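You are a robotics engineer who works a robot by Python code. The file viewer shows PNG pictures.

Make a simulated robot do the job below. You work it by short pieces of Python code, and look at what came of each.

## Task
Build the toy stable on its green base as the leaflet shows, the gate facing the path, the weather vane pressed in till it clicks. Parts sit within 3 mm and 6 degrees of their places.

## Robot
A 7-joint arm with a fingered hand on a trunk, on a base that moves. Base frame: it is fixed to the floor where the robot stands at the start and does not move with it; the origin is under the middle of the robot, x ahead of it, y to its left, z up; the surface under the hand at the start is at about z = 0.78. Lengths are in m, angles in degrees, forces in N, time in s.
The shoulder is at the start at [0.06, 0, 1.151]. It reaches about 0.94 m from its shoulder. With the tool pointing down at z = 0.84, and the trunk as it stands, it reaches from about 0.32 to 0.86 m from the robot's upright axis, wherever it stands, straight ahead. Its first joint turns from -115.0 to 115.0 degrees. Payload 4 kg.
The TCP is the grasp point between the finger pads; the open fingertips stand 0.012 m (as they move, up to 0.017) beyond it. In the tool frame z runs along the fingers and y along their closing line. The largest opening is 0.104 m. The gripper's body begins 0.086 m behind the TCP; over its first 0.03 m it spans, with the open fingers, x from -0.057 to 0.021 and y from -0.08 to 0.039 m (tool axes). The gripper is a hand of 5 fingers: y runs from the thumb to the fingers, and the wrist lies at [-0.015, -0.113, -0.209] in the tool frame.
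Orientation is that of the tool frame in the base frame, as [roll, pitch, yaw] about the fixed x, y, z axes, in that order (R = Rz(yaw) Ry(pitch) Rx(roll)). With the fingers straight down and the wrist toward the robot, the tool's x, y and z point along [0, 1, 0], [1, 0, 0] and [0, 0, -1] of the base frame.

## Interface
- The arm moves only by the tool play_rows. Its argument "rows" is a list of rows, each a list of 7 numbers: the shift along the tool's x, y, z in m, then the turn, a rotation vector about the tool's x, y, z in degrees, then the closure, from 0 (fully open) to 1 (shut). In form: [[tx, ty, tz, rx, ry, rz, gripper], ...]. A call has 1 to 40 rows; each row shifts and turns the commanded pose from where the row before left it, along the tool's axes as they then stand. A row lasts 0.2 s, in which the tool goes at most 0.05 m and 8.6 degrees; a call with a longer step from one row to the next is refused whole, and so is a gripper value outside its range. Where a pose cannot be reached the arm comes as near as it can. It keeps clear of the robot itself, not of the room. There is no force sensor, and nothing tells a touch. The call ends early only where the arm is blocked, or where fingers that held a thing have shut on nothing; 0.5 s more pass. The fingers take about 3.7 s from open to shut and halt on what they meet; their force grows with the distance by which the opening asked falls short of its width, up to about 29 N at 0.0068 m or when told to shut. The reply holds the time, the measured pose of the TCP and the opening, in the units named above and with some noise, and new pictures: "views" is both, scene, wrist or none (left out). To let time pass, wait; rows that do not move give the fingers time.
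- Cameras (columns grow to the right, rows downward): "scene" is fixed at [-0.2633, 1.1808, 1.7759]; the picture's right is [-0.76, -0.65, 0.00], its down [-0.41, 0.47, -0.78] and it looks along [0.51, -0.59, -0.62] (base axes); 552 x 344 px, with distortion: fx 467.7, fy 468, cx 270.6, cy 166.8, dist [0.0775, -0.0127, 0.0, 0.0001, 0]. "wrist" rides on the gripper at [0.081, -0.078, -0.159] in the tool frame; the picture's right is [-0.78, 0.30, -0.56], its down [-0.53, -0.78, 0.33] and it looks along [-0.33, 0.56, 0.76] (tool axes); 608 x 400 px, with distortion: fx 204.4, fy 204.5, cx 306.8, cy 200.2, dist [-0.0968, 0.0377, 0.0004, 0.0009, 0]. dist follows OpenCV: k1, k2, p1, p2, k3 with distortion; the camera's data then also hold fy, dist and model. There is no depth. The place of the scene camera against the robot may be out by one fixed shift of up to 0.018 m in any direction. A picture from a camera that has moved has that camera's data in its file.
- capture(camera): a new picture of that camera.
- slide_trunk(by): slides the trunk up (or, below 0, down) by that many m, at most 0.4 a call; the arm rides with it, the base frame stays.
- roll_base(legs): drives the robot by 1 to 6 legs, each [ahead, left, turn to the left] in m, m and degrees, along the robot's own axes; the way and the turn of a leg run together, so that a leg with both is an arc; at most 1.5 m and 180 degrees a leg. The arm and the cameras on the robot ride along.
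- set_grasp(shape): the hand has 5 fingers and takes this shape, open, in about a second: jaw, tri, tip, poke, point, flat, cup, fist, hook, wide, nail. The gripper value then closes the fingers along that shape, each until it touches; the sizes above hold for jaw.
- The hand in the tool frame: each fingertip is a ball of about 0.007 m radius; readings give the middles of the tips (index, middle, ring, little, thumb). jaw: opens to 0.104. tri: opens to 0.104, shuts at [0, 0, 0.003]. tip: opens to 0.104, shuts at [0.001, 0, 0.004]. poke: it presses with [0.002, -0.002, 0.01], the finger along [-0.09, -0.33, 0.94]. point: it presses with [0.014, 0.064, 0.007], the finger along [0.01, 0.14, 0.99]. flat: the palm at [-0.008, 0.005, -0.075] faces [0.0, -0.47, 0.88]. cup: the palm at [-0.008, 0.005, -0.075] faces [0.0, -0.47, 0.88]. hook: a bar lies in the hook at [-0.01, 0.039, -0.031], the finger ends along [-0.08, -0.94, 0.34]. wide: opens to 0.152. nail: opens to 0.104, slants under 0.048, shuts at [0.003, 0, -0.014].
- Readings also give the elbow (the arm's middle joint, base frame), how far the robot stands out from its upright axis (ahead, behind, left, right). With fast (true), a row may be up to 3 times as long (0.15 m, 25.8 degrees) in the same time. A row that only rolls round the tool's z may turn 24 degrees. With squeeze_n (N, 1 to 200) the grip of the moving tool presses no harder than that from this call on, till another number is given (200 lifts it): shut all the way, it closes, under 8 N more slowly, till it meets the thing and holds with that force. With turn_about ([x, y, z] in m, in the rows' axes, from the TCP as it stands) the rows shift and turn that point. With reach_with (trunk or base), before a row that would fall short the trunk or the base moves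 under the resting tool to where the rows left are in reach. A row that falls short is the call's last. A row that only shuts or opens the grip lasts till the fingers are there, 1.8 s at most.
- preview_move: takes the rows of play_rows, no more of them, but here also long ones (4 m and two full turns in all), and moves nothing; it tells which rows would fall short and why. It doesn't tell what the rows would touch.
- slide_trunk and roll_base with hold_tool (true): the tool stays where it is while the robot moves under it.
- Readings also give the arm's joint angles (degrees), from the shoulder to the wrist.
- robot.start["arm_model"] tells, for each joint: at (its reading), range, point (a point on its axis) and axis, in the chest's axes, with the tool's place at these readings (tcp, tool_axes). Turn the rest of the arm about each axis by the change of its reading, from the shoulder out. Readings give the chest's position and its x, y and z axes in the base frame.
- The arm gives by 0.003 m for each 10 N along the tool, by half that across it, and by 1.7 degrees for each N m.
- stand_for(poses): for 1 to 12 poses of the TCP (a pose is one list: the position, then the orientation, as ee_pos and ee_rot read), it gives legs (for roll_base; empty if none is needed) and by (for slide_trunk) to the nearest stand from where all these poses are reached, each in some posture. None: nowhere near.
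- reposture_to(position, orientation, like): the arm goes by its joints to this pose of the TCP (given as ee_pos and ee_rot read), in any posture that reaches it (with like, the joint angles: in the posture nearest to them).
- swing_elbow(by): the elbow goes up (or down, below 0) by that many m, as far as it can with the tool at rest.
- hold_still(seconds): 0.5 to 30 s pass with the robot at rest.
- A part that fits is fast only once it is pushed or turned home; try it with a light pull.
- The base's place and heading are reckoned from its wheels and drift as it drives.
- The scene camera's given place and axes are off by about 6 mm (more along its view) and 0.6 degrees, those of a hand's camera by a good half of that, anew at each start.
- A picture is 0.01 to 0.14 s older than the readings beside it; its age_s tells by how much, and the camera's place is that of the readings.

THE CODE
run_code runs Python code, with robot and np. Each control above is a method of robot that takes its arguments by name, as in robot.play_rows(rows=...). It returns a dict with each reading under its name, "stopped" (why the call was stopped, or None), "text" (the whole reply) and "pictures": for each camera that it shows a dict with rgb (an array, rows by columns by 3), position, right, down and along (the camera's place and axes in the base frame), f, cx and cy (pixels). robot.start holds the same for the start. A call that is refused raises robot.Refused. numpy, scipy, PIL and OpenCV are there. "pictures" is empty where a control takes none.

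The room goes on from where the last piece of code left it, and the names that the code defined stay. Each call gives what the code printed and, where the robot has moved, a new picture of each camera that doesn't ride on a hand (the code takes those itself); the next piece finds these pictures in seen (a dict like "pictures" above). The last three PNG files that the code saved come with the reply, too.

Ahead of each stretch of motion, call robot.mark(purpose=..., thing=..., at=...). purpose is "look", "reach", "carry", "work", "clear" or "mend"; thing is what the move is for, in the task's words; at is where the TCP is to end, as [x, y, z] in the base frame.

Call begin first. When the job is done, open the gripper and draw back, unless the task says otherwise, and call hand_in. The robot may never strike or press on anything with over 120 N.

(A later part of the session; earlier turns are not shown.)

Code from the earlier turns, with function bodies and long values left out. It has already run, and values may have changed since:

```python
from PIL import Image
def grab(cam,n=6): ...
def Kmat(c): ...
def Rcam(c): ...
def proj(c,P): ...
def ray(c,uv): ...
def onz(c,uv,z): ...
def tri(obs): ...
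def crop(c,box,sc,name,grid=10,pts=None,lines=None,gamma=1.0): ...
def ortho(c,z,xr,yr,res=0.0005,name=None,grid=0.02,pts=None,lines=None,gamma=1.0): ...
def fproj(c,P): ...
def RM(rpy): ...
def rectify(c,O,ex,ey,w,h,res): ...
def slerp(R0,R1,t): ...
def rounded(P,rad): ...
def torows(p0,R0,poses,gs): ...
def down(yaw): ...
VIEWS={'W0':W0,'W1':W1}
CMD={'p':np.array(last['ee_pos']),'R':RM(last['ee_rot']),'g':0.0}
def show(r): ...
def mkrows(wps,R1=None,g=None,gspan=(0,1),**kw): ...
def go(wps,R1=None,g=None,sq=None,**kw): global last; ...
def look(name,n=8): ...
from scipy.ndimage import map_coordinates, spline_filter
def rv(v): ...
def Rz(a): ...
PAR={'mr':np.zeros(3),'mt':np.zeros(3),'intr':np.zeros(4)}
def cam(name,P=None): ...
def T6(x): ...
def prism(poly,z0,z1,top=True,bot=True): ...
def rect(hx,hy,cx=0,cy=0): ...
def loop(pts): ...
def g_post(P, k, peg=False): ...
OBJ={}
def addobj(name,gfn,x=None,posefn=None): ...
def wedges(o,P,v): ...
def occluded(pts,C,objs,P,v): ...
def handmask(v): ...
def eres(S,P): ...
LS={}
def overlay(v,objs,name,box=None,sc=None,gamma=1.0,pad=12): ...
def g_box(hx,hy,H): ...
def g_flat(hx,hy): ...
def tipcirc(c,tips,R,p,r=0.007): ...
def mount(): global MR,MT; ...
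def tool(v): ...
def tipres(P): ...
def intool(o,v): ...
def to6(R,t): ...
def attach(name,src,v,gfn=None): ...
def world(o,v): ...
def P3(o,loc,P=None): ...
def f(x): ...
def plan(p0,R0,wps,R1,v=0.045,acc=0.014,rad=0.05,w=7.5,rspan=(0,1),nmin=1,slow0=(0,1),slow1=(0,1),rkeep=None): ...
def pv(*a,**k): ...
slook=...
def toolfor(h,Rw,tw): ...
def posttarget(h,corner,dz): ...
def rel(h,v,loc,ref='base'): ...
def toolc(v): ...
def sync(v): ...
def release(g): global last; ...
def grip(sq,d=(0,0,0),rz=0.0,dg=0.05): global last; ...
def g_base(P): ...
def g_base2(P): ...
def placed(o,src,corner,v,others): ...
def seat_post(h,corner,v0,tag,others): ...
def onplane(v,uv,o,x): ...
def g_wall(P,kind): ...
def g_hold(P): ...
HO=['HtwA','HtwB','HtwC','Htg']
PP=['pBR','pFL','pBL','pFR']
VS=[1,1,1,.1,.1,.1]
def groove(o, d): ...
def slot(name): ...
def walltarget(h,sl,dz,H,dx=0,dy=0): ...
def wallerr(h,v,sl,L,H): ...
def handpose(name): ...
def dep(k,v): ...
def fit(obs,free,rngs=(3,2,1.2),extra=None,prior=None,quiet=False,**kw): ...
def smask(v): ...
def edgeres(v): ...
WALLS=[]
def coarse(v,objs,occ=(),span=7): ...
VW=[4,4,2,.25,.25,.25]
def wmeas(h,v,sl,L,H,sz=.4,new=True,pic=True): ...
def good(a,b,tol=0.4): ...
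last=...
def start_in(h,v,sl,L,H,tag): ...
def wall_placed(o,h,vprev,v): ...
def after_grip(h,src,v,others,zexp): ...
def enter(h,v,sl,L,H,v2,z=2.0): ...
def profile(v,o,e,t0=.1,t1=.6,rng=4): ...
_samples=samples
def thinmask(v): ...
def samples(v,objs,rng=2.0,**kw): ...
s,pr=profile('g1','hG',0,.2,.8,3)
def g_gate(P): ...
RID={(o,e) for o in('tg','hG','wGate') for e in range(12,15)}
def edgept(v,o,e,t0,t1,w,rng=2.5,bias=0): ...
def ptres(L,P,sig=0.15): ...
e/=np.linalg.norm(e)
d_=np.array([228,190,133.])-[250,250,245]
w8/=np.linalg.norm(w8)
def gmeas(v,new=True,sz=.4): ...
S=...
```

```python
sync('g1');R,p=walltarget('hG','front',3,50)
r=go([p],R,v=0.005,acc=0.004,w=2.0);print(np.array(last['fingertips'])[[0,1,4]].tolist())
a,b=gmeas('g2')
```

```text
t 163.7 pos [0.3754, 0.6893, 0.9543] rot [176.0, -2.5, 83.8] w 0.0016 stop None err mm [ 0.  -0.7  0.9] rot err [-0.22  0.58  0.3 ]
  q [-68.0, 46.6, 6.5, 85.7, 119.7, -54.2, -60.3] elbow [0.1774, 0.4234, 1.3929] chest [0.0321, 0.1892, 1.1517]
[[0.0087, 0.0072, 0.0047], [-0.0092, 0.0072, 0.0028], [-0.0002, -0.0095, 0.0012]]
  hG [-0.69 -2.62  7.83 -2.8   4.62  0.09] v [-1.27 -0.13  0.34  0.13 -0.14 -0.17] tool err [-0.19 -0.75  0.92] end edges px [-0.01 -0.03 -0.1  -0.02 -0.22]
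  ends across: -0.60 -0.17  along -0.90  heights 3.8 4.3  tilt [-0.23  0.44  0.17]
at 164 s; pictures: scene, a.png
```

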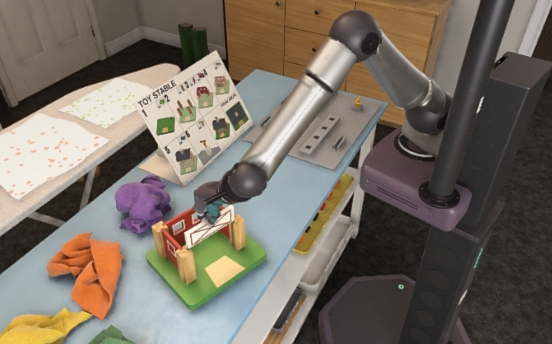

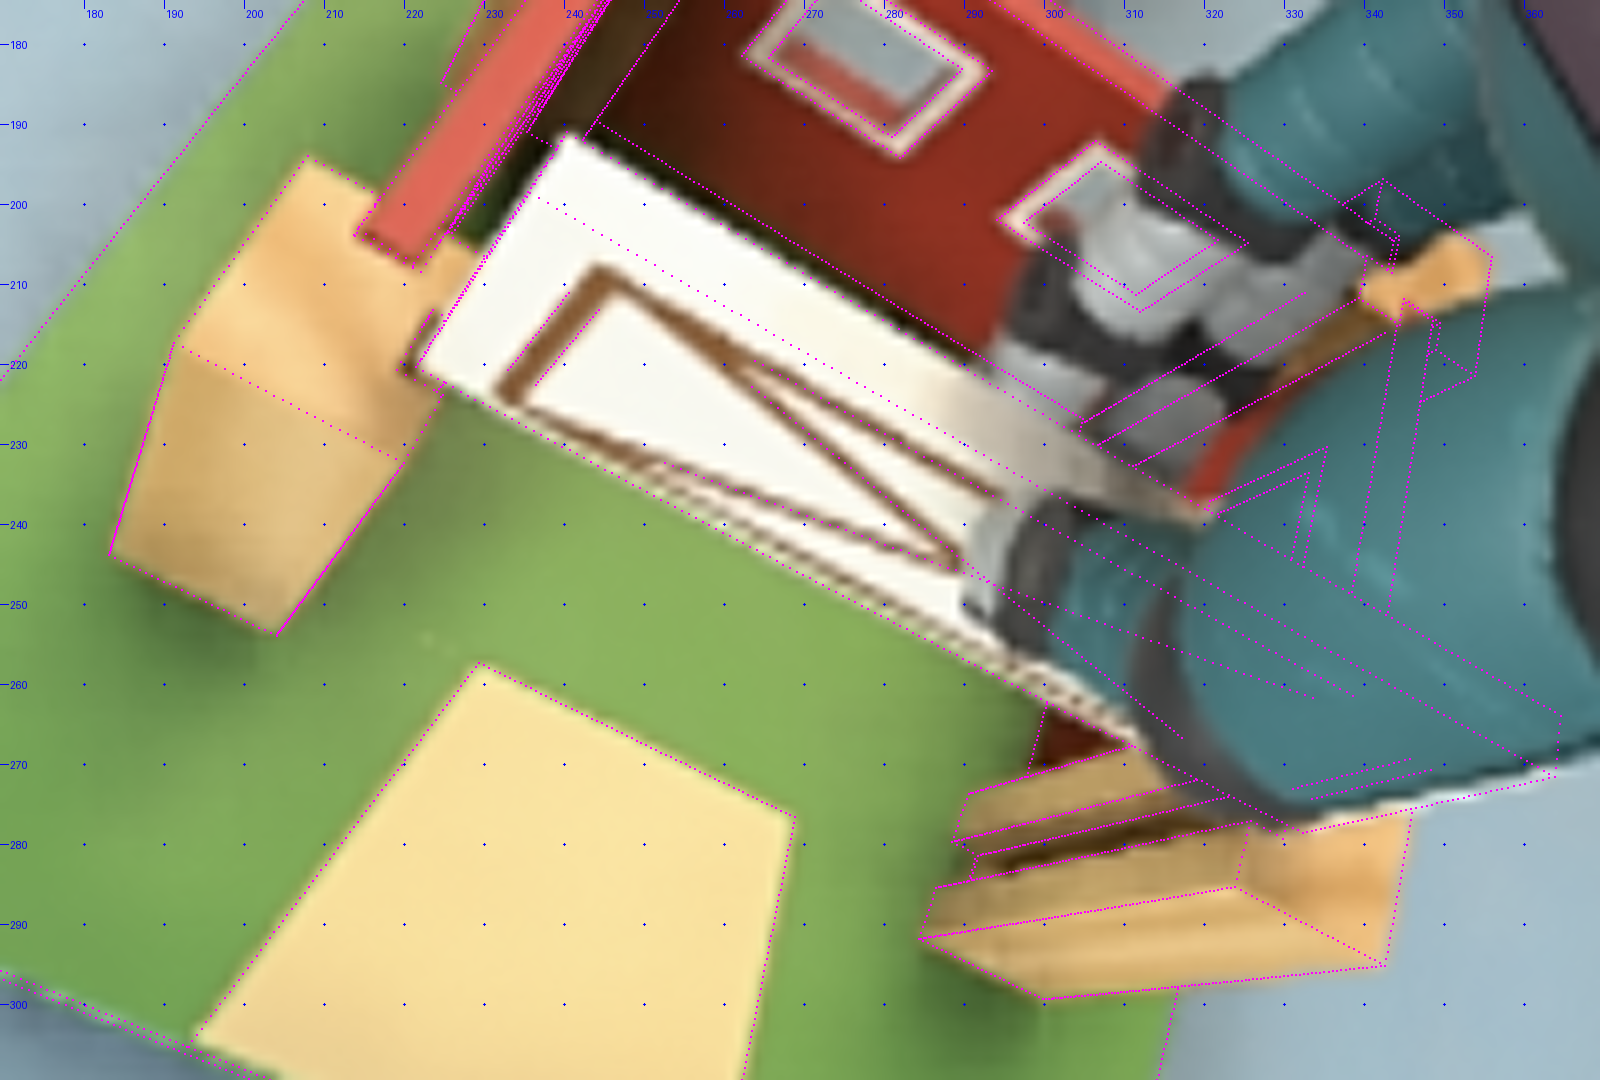

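```python
sync('g2');R,p=walltarget('hG','front',-4.5,50);_,p1=walltarget('hG','front',3,50);h0=PAR['hG'].copy()
go([p1,p],R,v=0.004,acc=0.003,rad=0.0003,rspan=(0,.15),slow0=(0.002,0.0012))
a,b=gmeas('g3',sz=1.5)
```

```text
t 164.9 pos [0.3757, 0.6902, 0.9469] rot [175.4, -3.0, 83.3] w 0.0016 stop None err mm [0.4 0.2 1. ] rot err [ 0.2  -0.   -0.11]
  q [-68.5, 47.6, 6.1, 85.6, 118.9, -53.9, -58.4] elbow [0.174, 0.4255, 1.3871] chest [0.0321, 0.1892, 1.1517]
  hG [-0.5  -2.62  7.55 -1.97  4.72 -0.02] v [ 0.18 -1.7  -0.52  0.29 -0.09  0.05] tool err [0.03 0.18 0.92] end edges px [ 0.04 -0.04 -0.06 -0.08 -0.14]
  ends across: 0.41 -0.32  along 1.21  heights -2.4 -5.3  tilt [ 1.21  0.21 -0.29]
at 165 s; pictures: scene, a.png
```

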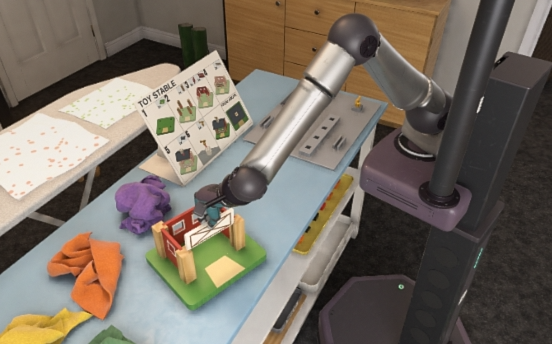

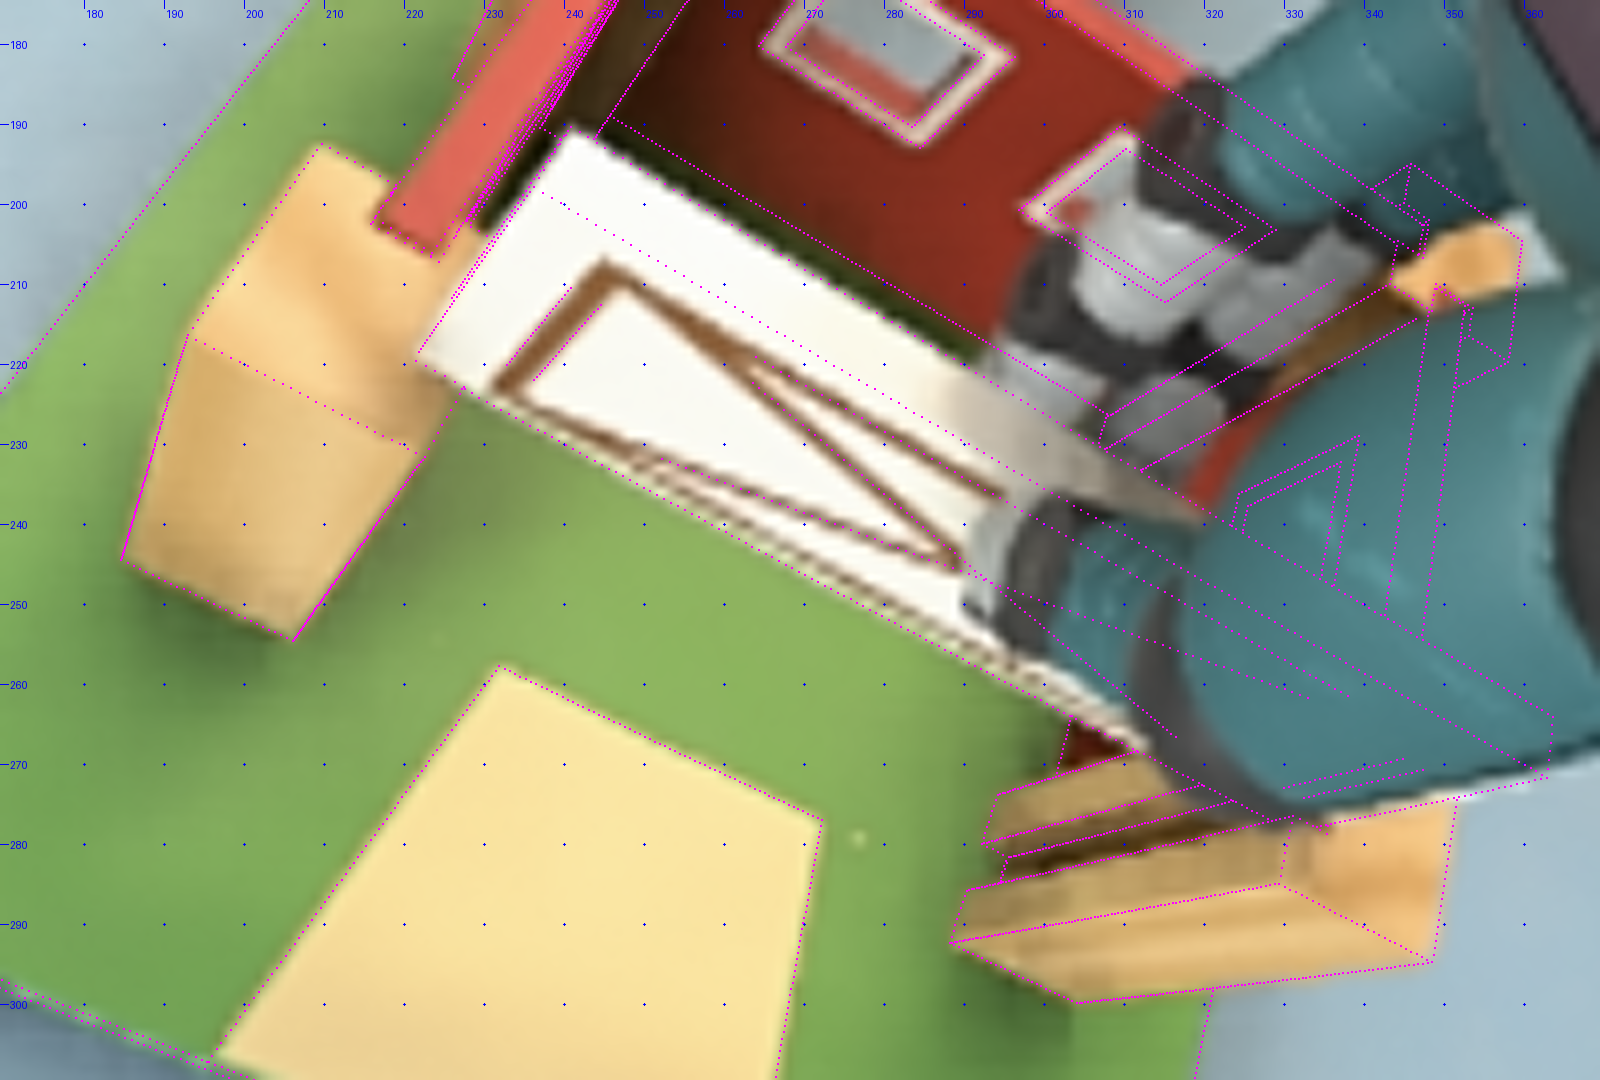

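```python
print(np.array(last['fingertips'])[[0,1,4]].tolist())
keep={o:PAR[o].copy() for o in PP+['hG']}
for v_ in('g2','g3'):
    if v_=='g2':PAR['hG']=h0.copy()
    fit({v_:(['base']+PP+WALLS,['hG']),'S'+v_:(['base']+PP+WALLS,['hG'])},{'v_'+v_:VW,'pFL':[1,1,.1,1,1,1],'pFR':[1,1,.1,1,1,1]},rngs=(1.5,1,1),quiet=True)
    print(v_,PAR['v_'+v_],[ (PAR[o]-keep[o]).round(2) for o in('pFL','pFR')]);wallerr('hG',v_,'front',141.7,50)
    for o in keep:PAR[o]=keep[o].copy()
ims=[crop(VIEWS[v_],(200,195,245,240),14,'x.png',grid=5) for v_ in('g2','g3')]+[crop(VIEWS[v_],(315,255,360,300),14,'x.png',grid=5) for v_ in('g2','g3')]
Image.fromarray(np.vstack([np.hstack([np.array(i) for i in ims[:2]]),np.hstack([np.array(i) for i in ims[2:]])])).save('a.png')
ims=[crop(VIEWS[v_],(170,228,205,263),20,'x.png',grid=5) for v_ in('Sg2','Sg3')]+[crop(VIEWS[v_],(215,198,250,233),20,'x.png',grid=5) for v_ in('Sg2','Sg3')]
Image.fromarray(np.vstack([np.hstack([np.array(i) for i in ims[:2]]),np.hstack([np.array(i) for i in ims[2:]])])).save('b.png')
```

```text
[[0.0087, 0.0072, 0.0047], [-0.0092, 0.0072, 0.0028], [-0.0002, -0.0095, 0.0012]]
g2 [-1.0508 -0.0591  0.2819  0.1108 -0.1121 -0.1716] [array([-0.05,  0.  , -0.01,  0.04, -0.12,  0.19]), array([ 0.2 , -0.08, -0.  ,  0.07,  0.12, -0.81])]
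  ends across: -0.47 -0.04  along -0.87  heights 3.6 4.2  tilt [-0.24  0.46  0.17]
g3 [ 0.6047 -0.7652 -0.5441  0.1378 -0.0273 -0.0282] [array([ 0.06,  0.7 , -0.  , -0.41, -0.04, -0.01]), array([ 0.28, -0.11,  0.  , -0.06,  0.15, -0.92])]
  ends across: 0.57 -0.36  along 1.52  heights -2.5 -5.0  tilt [ 1.05  0.25 -0.37]
at 165 s; pictures: a.png, x.png, b.png
```

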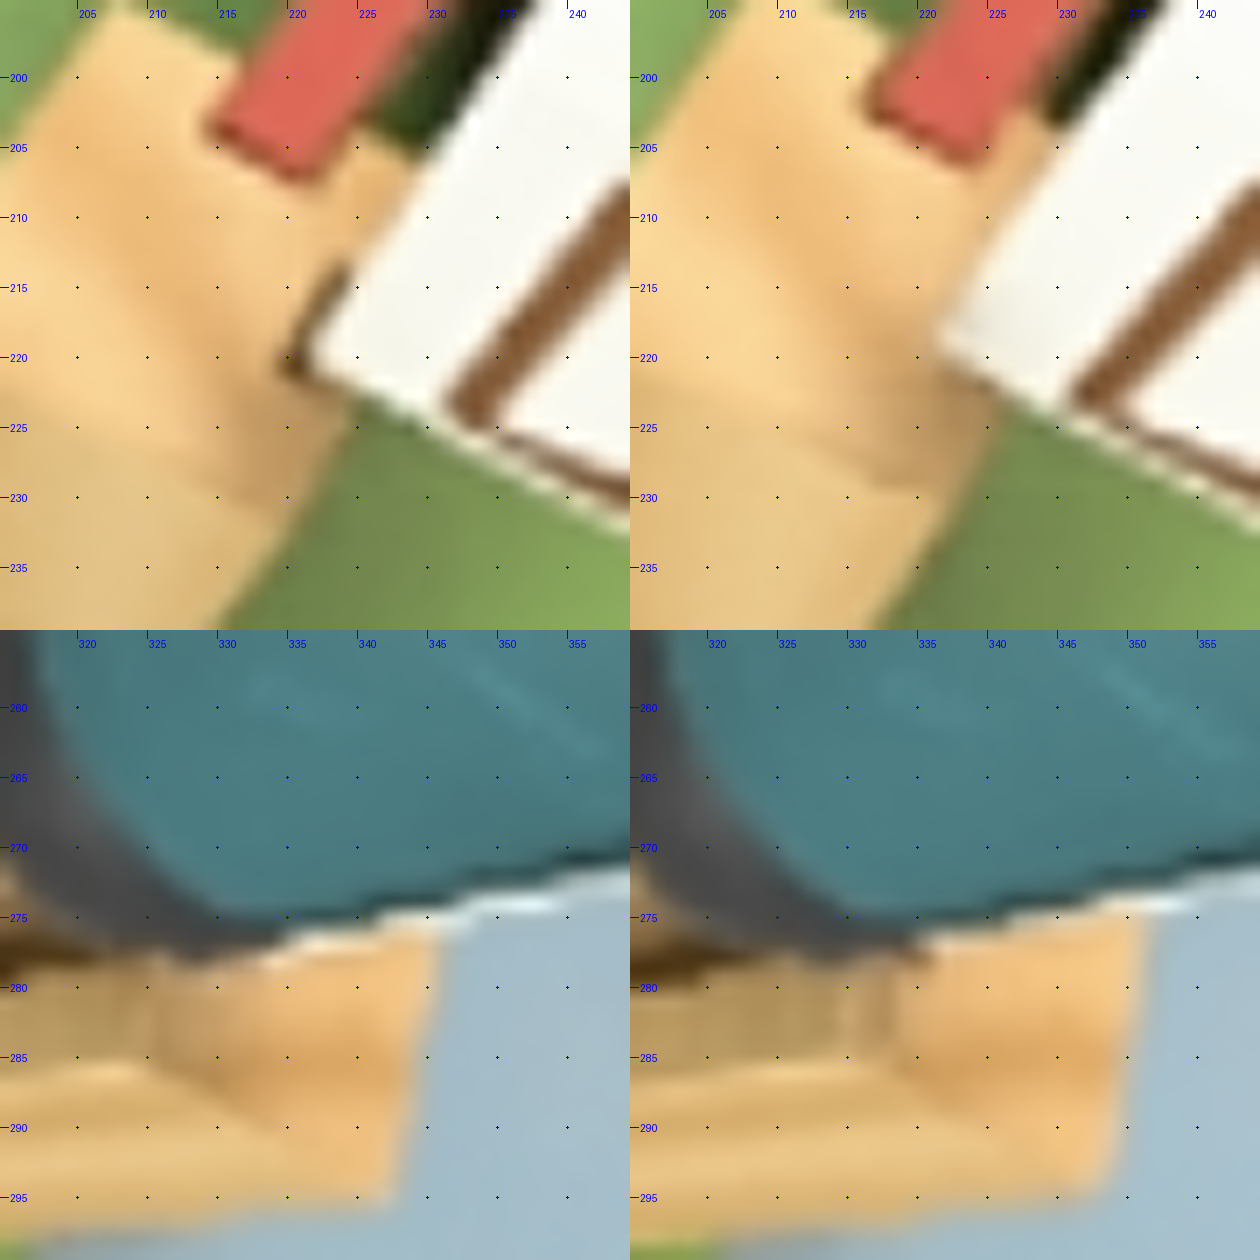

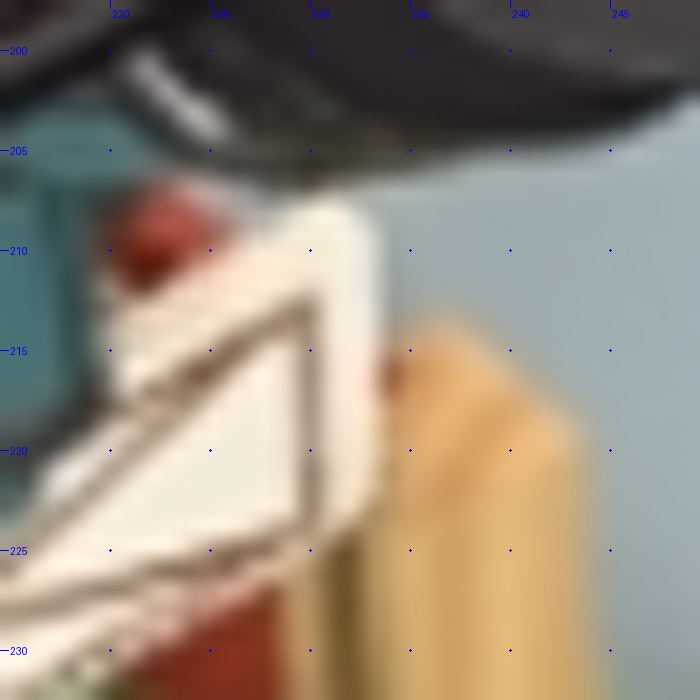

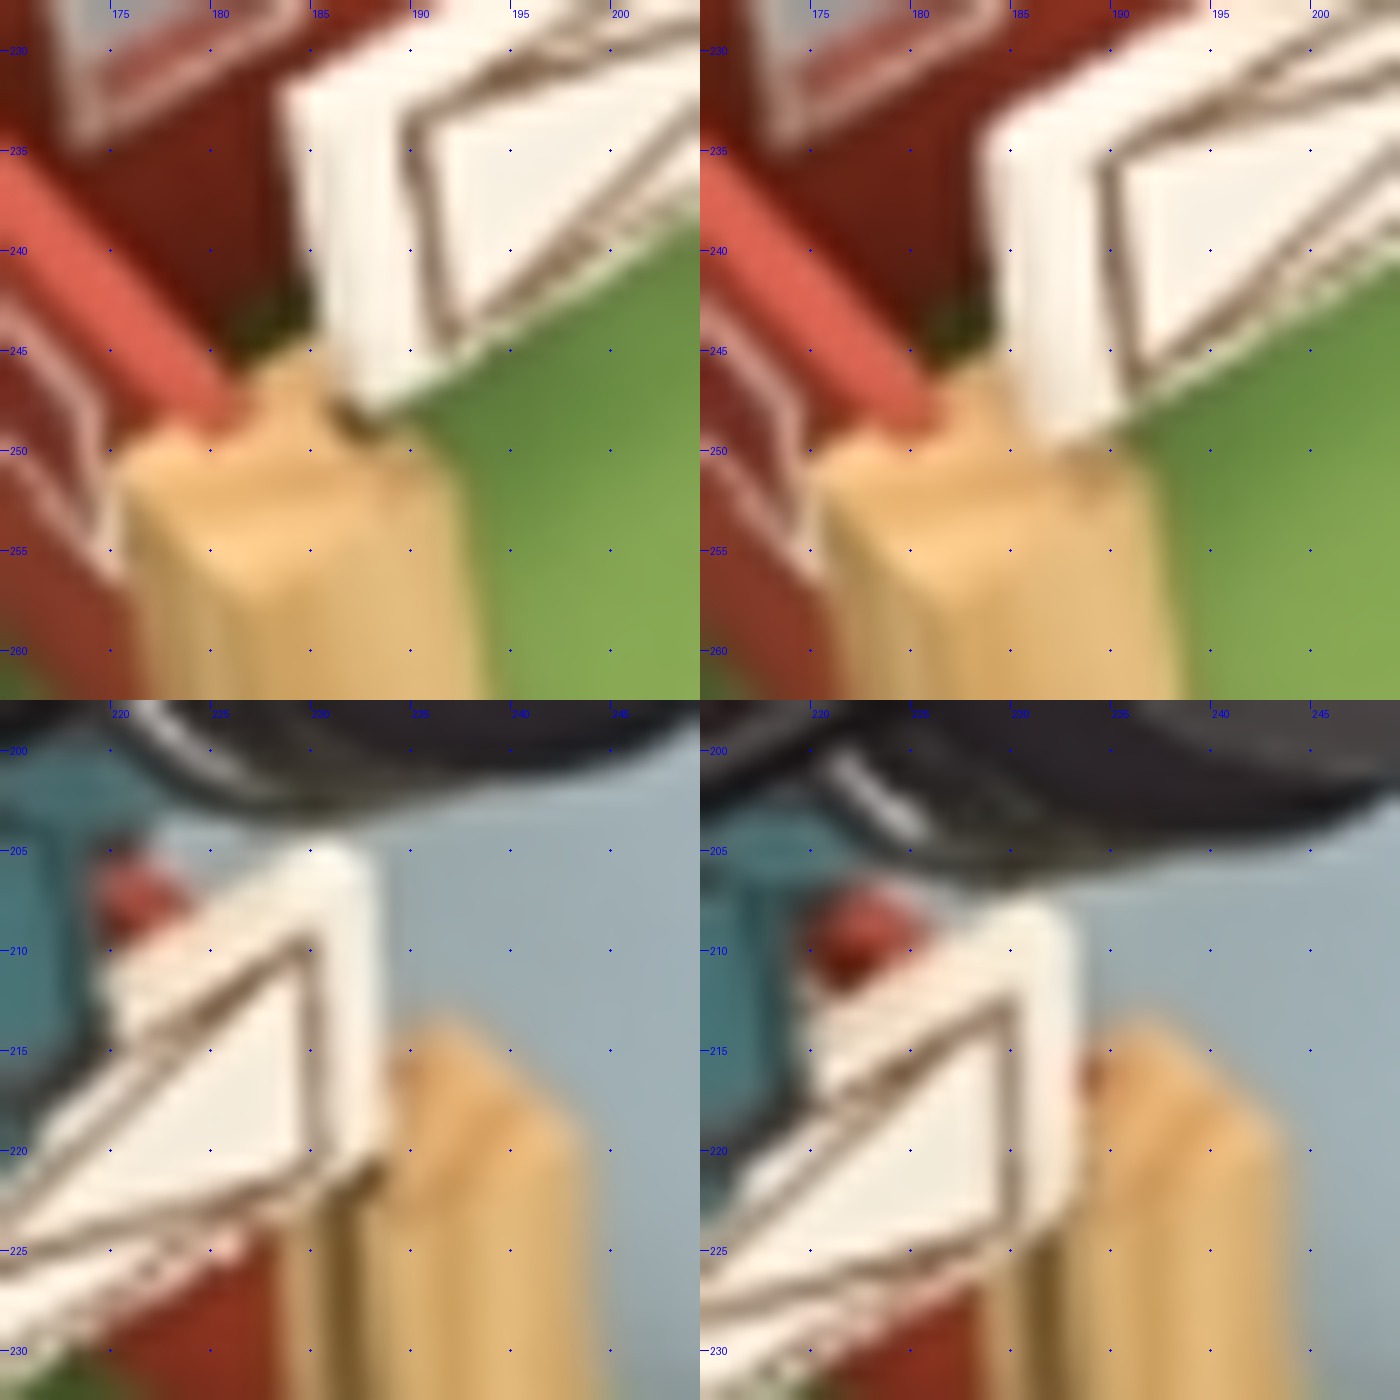

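```python
sync('g3');R,p=walltarget('hG','front',-11,50,dy=0.2);_,p1=walltarget('hG','front',-3,50,dy=0.2)
go([p1,p],R,v=0.004,acc=0.003,rad=0.0003,rspan=(0,.12),slow0=(0.002,0.0012))
a,b=gmeas('g4',sz=1.5)
```

```text
t 166.2 pos [0.3758, 0.69, 0.9391] rot [175.1, -1.9, 83.7] w 0.0013 stop None err mm [ 0.6 -0.1 -0.5] rot err [-0.08 -0.17  0.19]
  q [-68.8, 48.8, 6.0, 85.3, 118.4, -54.2, -58.6] elbow [0.1754, 0.4293, 1.3827] chest [0.0321, 0.1893, 1.1517]
  hG [ 0.13 -2.91  6.37 -2.03  4.78  0.6 ] v [-0.42 -1.68 -0.2   0.11 -0.08 -0.07] tool err [-0.38 -0.67 -1.33] end edges px [ 0.41 -0.39 -0.32 -0.25 -0.3 ]
  ends across: -0.47 1.46  along -0.80  heights -13.5 -13.4  tilt [-0.04 -0.08  0.78]
at 166 s; pictures: scene, a.png
```

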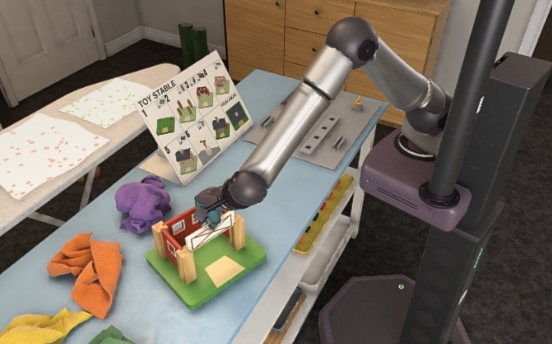

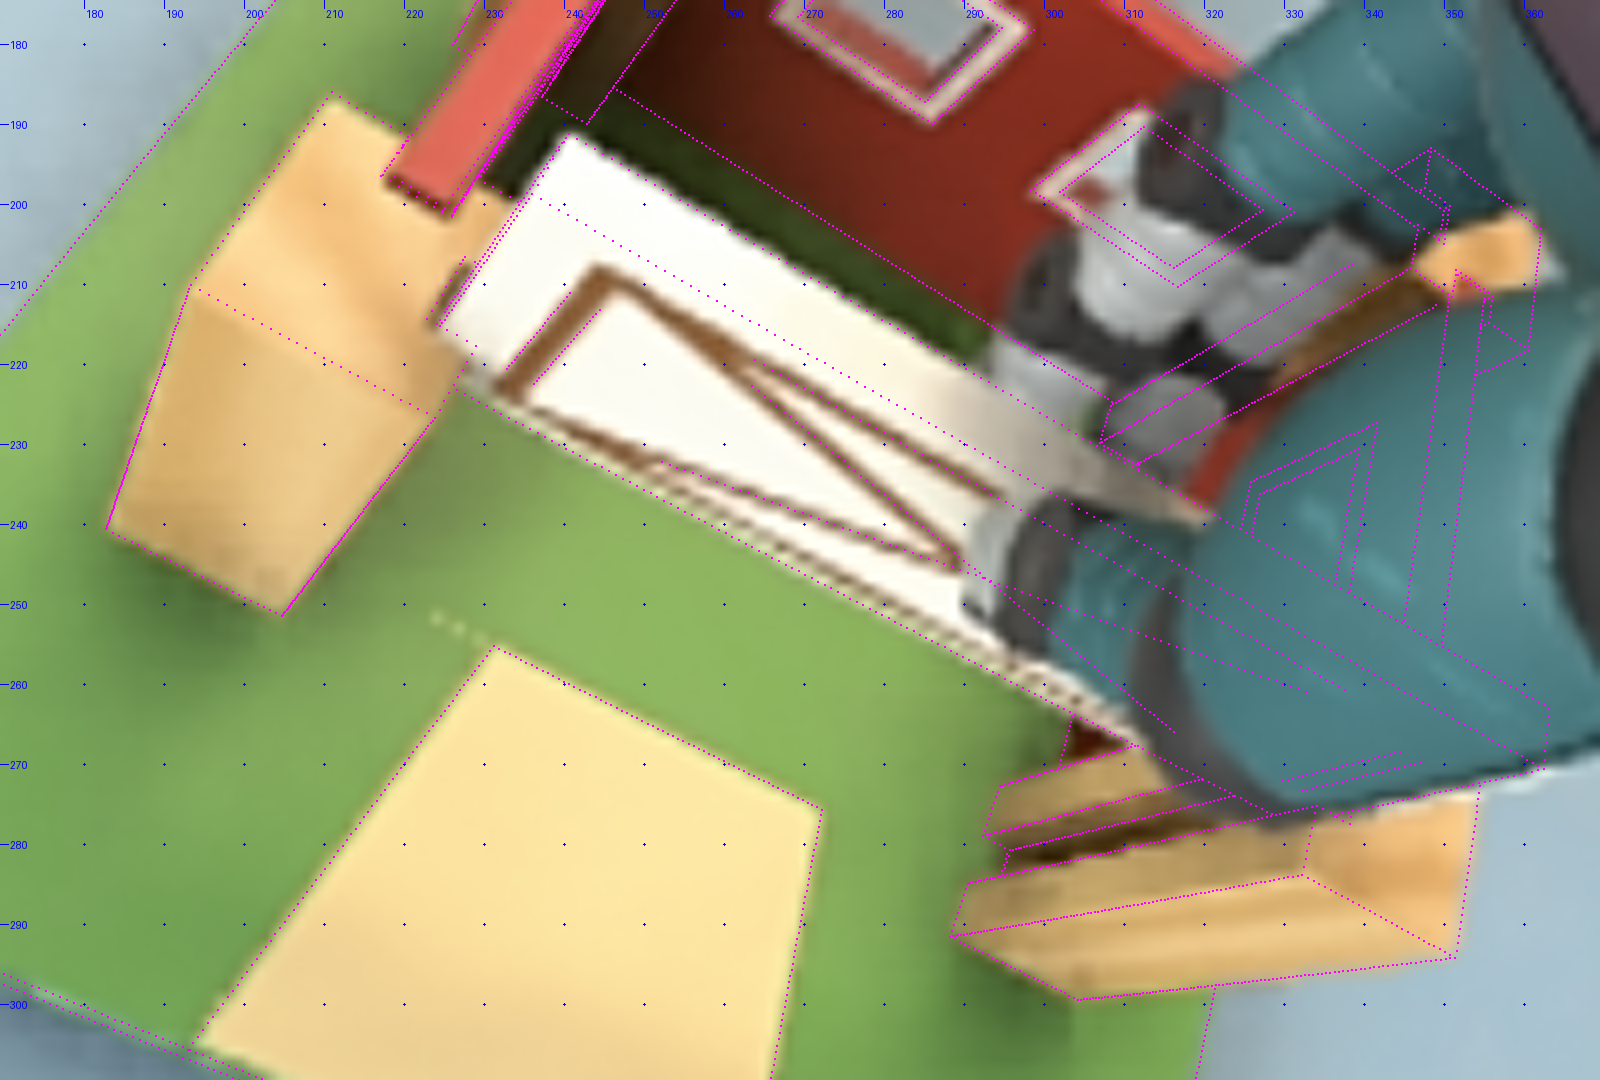

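```python
def gmeas2(v,new=True):
    if new:
        look(v);slook('S'+v,v);thinmask(v);coarse(v,['base']+PP+WALLS,['hG'],4)
    keep={o:PAR[o].copy() for o in PP}
    fit({v:(['base']+PP+WALLS,['hG'])},{'v_'+v:VW},rngs=(2,1),quiet=True);smask('S'+v)
    fit({v:(['base','hG']+PP+WALLS,())},{'v_'+v:VW,'hG':[.3,.3,.3,.5,1,.3],'pFL':[1,1,.1,1,1,1],'pFR':[1,1,.1,1,1,1]},rngs=(2,1.5,1),quiet=True)
    print('  hG',PAR['hG'].round(2),'tool err',((toolc(v)[1]-CMD['p'])*1000).round(2),'posts moved',[(PAR[o]-keep[o]).round(2) for o in('pFL','pFR')])
    overlay(v,['hG','base']+PP+WALLS,'a.png',box=(130,100,470,350),sc=5)
    for o in keep:PAR[o]=keep[o]
    return wallerr('hG',v,'front',141.7,50)
PAR['hG']=h0.copy();gmeas2('g4',False);h1_=PAR['hG'].copy()
sync('g4');R,p=walltarget('hG','front',-60,50)
go([p],R,v=0.01,acc=0.003,rspan=(0,.15))
a,b=gmeas2('g5')
if np.abs(PAR['hG']-h1_).max()<1.5 and max(a[2],b[2])<-56:
    sync('g5');R,p=walltarget('hG','front',-100.8,50)
    go([p],R,v=0.009,acc=0.003,rspan=(0,.15),slow1=(0.005,0.004))
    a,b=gmeas2('g6')
```

```text
hG [-0.7  -2.59  7.81 -2.62  4.48  0.1 ] tool err [-0.11 -0.59 -1.42] posts moved [array([-0.65,  0.1 , -0.  ,  0.07, -0.51, -0.2 ]), array([ 0.4 , -0.  , -0.  , -0.08,  0.2 , -0.81])]
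  ends across: -0.26 0.29  along -0.97  heights -13.0 -11.3  tilt [-0.67 -0.32  0.22]
t 168.2 pos [0.3762, 0.6897, 0.8908] rot [175.2, -2.4, 83.7] w 0.0013 stop None err mm [ 0.9 -0.3  0.4] rot err [-0.26 -0.29  0.28]
  q [-70.1, 54.2, 3.7, 84.7, 115.9, -50.2, -53.2] elbow [0.1762, 0.4546, 1.3561] chest [0.0321, 0.1893, 1.1519]
  hG [-0.73 -2.65  7.8  -2.62  4.56  0.15] tool err [0.65 0.33 0.75] posts moved [array([-0.03,  0.06, -0.  ,  0.01, -0.25, -0.74]), array([ 0.2 ,  0.24, -0.  ,  0.  , -0.01, -0.88])]
  ends across: 0.44 1.03  along 0.29  heights -59.3 -59.2  tilt [-0.06 -0.21  0.24]
t 170.3 pos [0.3759, 0.6891, 0.8513] rot [175.3, -2.6, 83.3] w 0.0003 stop None err mm [ 0.5 -0.9  1.7] rot err [-0.04 -0.14 -0.06]
  q [-71.3, 59.5, 2.0, 83.0, 114.6, -48.1, -49.3] elbow [0.1781, 0.4732, 1.3317] chest [0.0316, 0.1906, 1.1516]
  hG [-0.97 -2.22  7.61 -2.65  4.49  0.42] tool err [ 0.02 -0.49  0.83] posts moved [array([-0.23,  0.02,  0.01,  0.1 , -0.36, -0.6 ]), array([ 0.1 ,  0.06,  0.  ,  0.05, -0.03, -0.87])]
  ends across: 0.08 -0.03  along -0.12  heights -100.3 -100.0  tilt [-0.11 -0.25 -0.04]
at 170 s; pictures: scene, a.png
```

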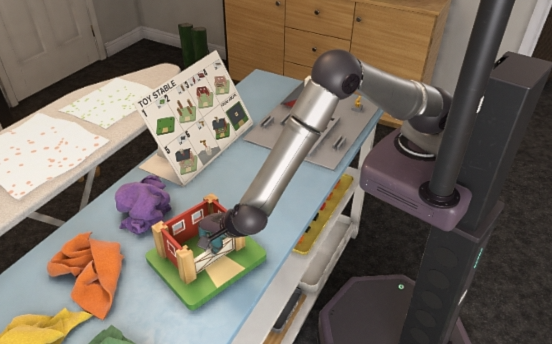

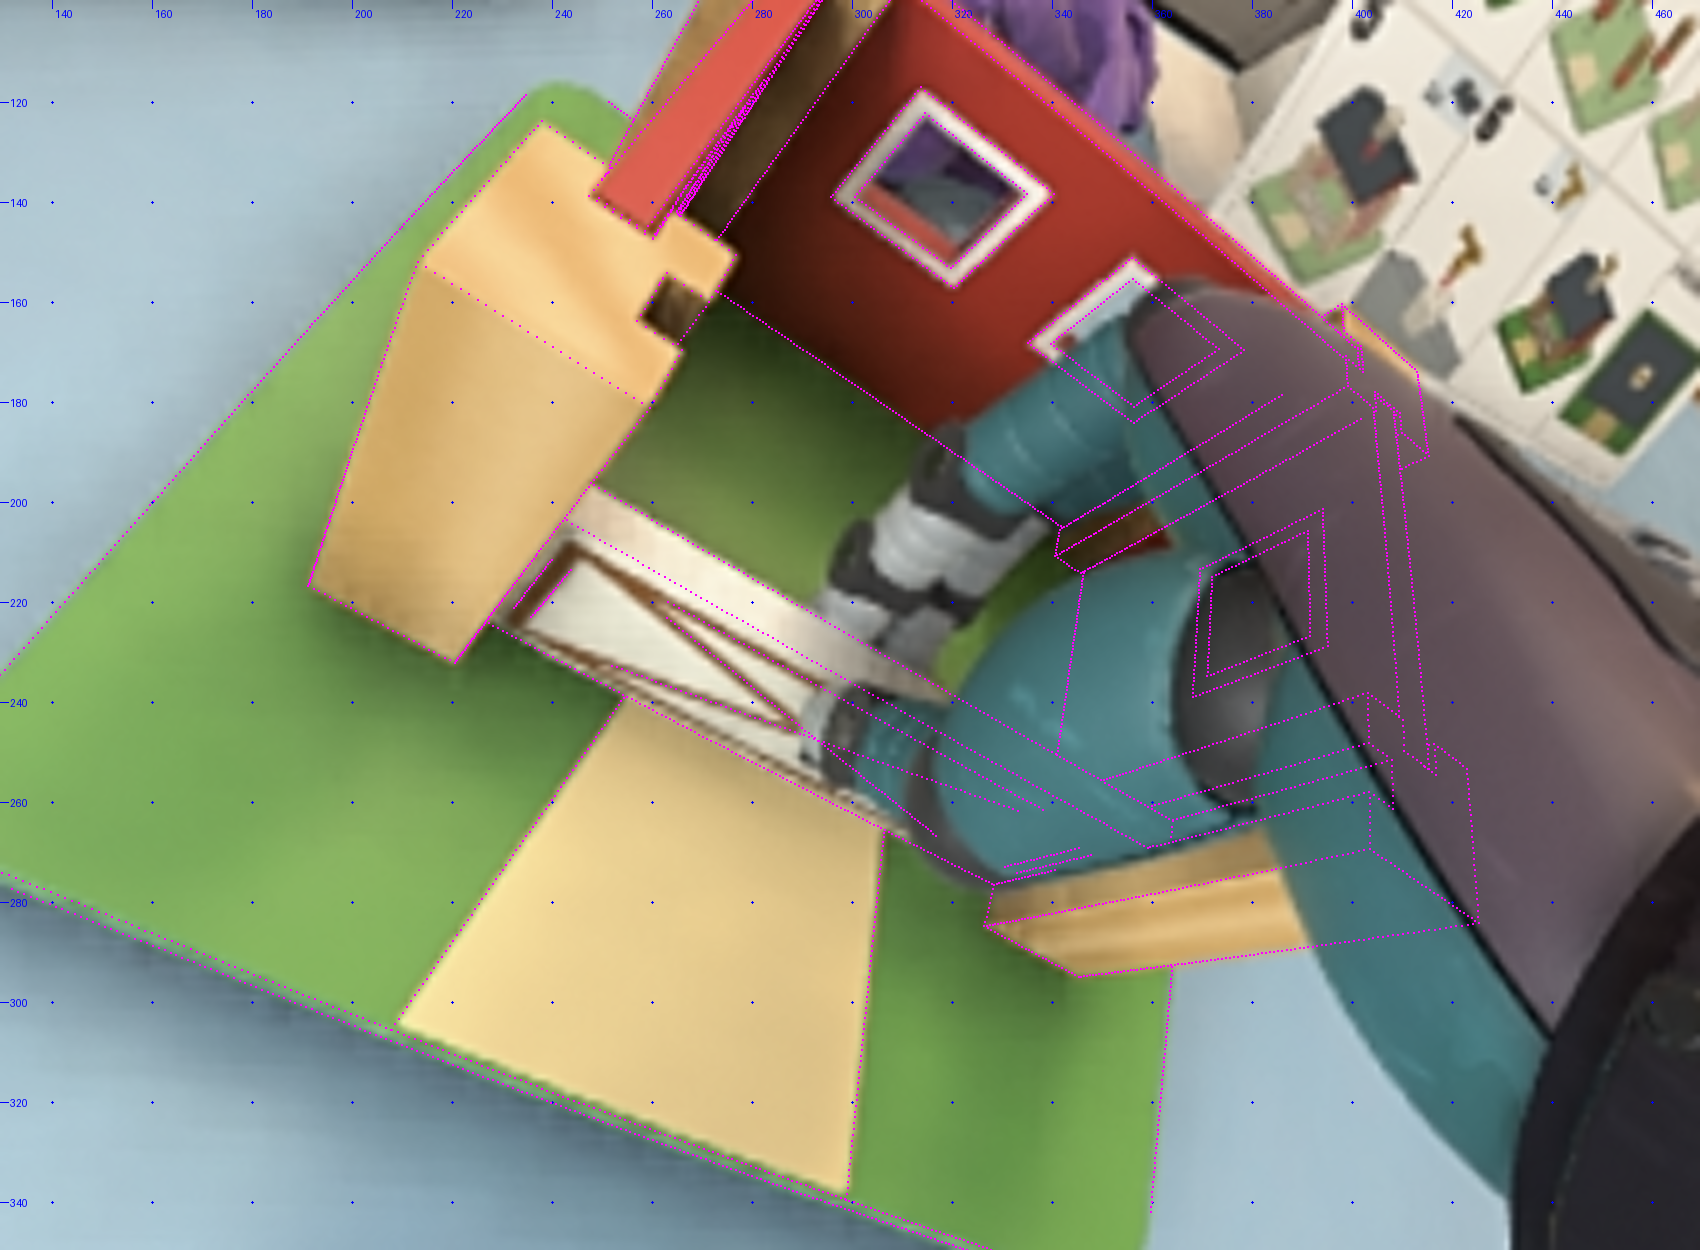

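```python
robot.mark(purpose='clear',thing='gate',at=[float(x) for x in CMD['p']+[0,0,0.1]])
release(0.68)
d=wall_placed('wGate','hG','g6','r8')
crop(VIEWS['wBg'],(285,265,450,400),9,'a.png',gamma=.8)
crop(VIEWS['wCg'],(310,270,465,400),9,'b.png',gamma=.8)
crop(VIEWS['Sr7'],(275,68,365,122),16,'c.png',gamma=.8,grid=5)
```

```text
t 172.0 pos [0.3769, 0.6893, 0.85] rot [175.3, -2.6, 83.3] w 0.034 stop None err mm [ 1.5 -0.7  0.4] rot err [-0.04 -0.14 -0.06]
  q [-71.3, 59.6, 2.0, 83.0, 114.6, -48.0, -49.2] elbow [0.1761, 0.4716, 1.328] chest [0.0317, 0.1907, 1.1515]
wGate top rel base [-54.89   0.09  49.49  -0.13  -0.16   0.19] mad 0.1107205111778698
at 172 s; pictures: scene, a.png, b.png, c.png
```

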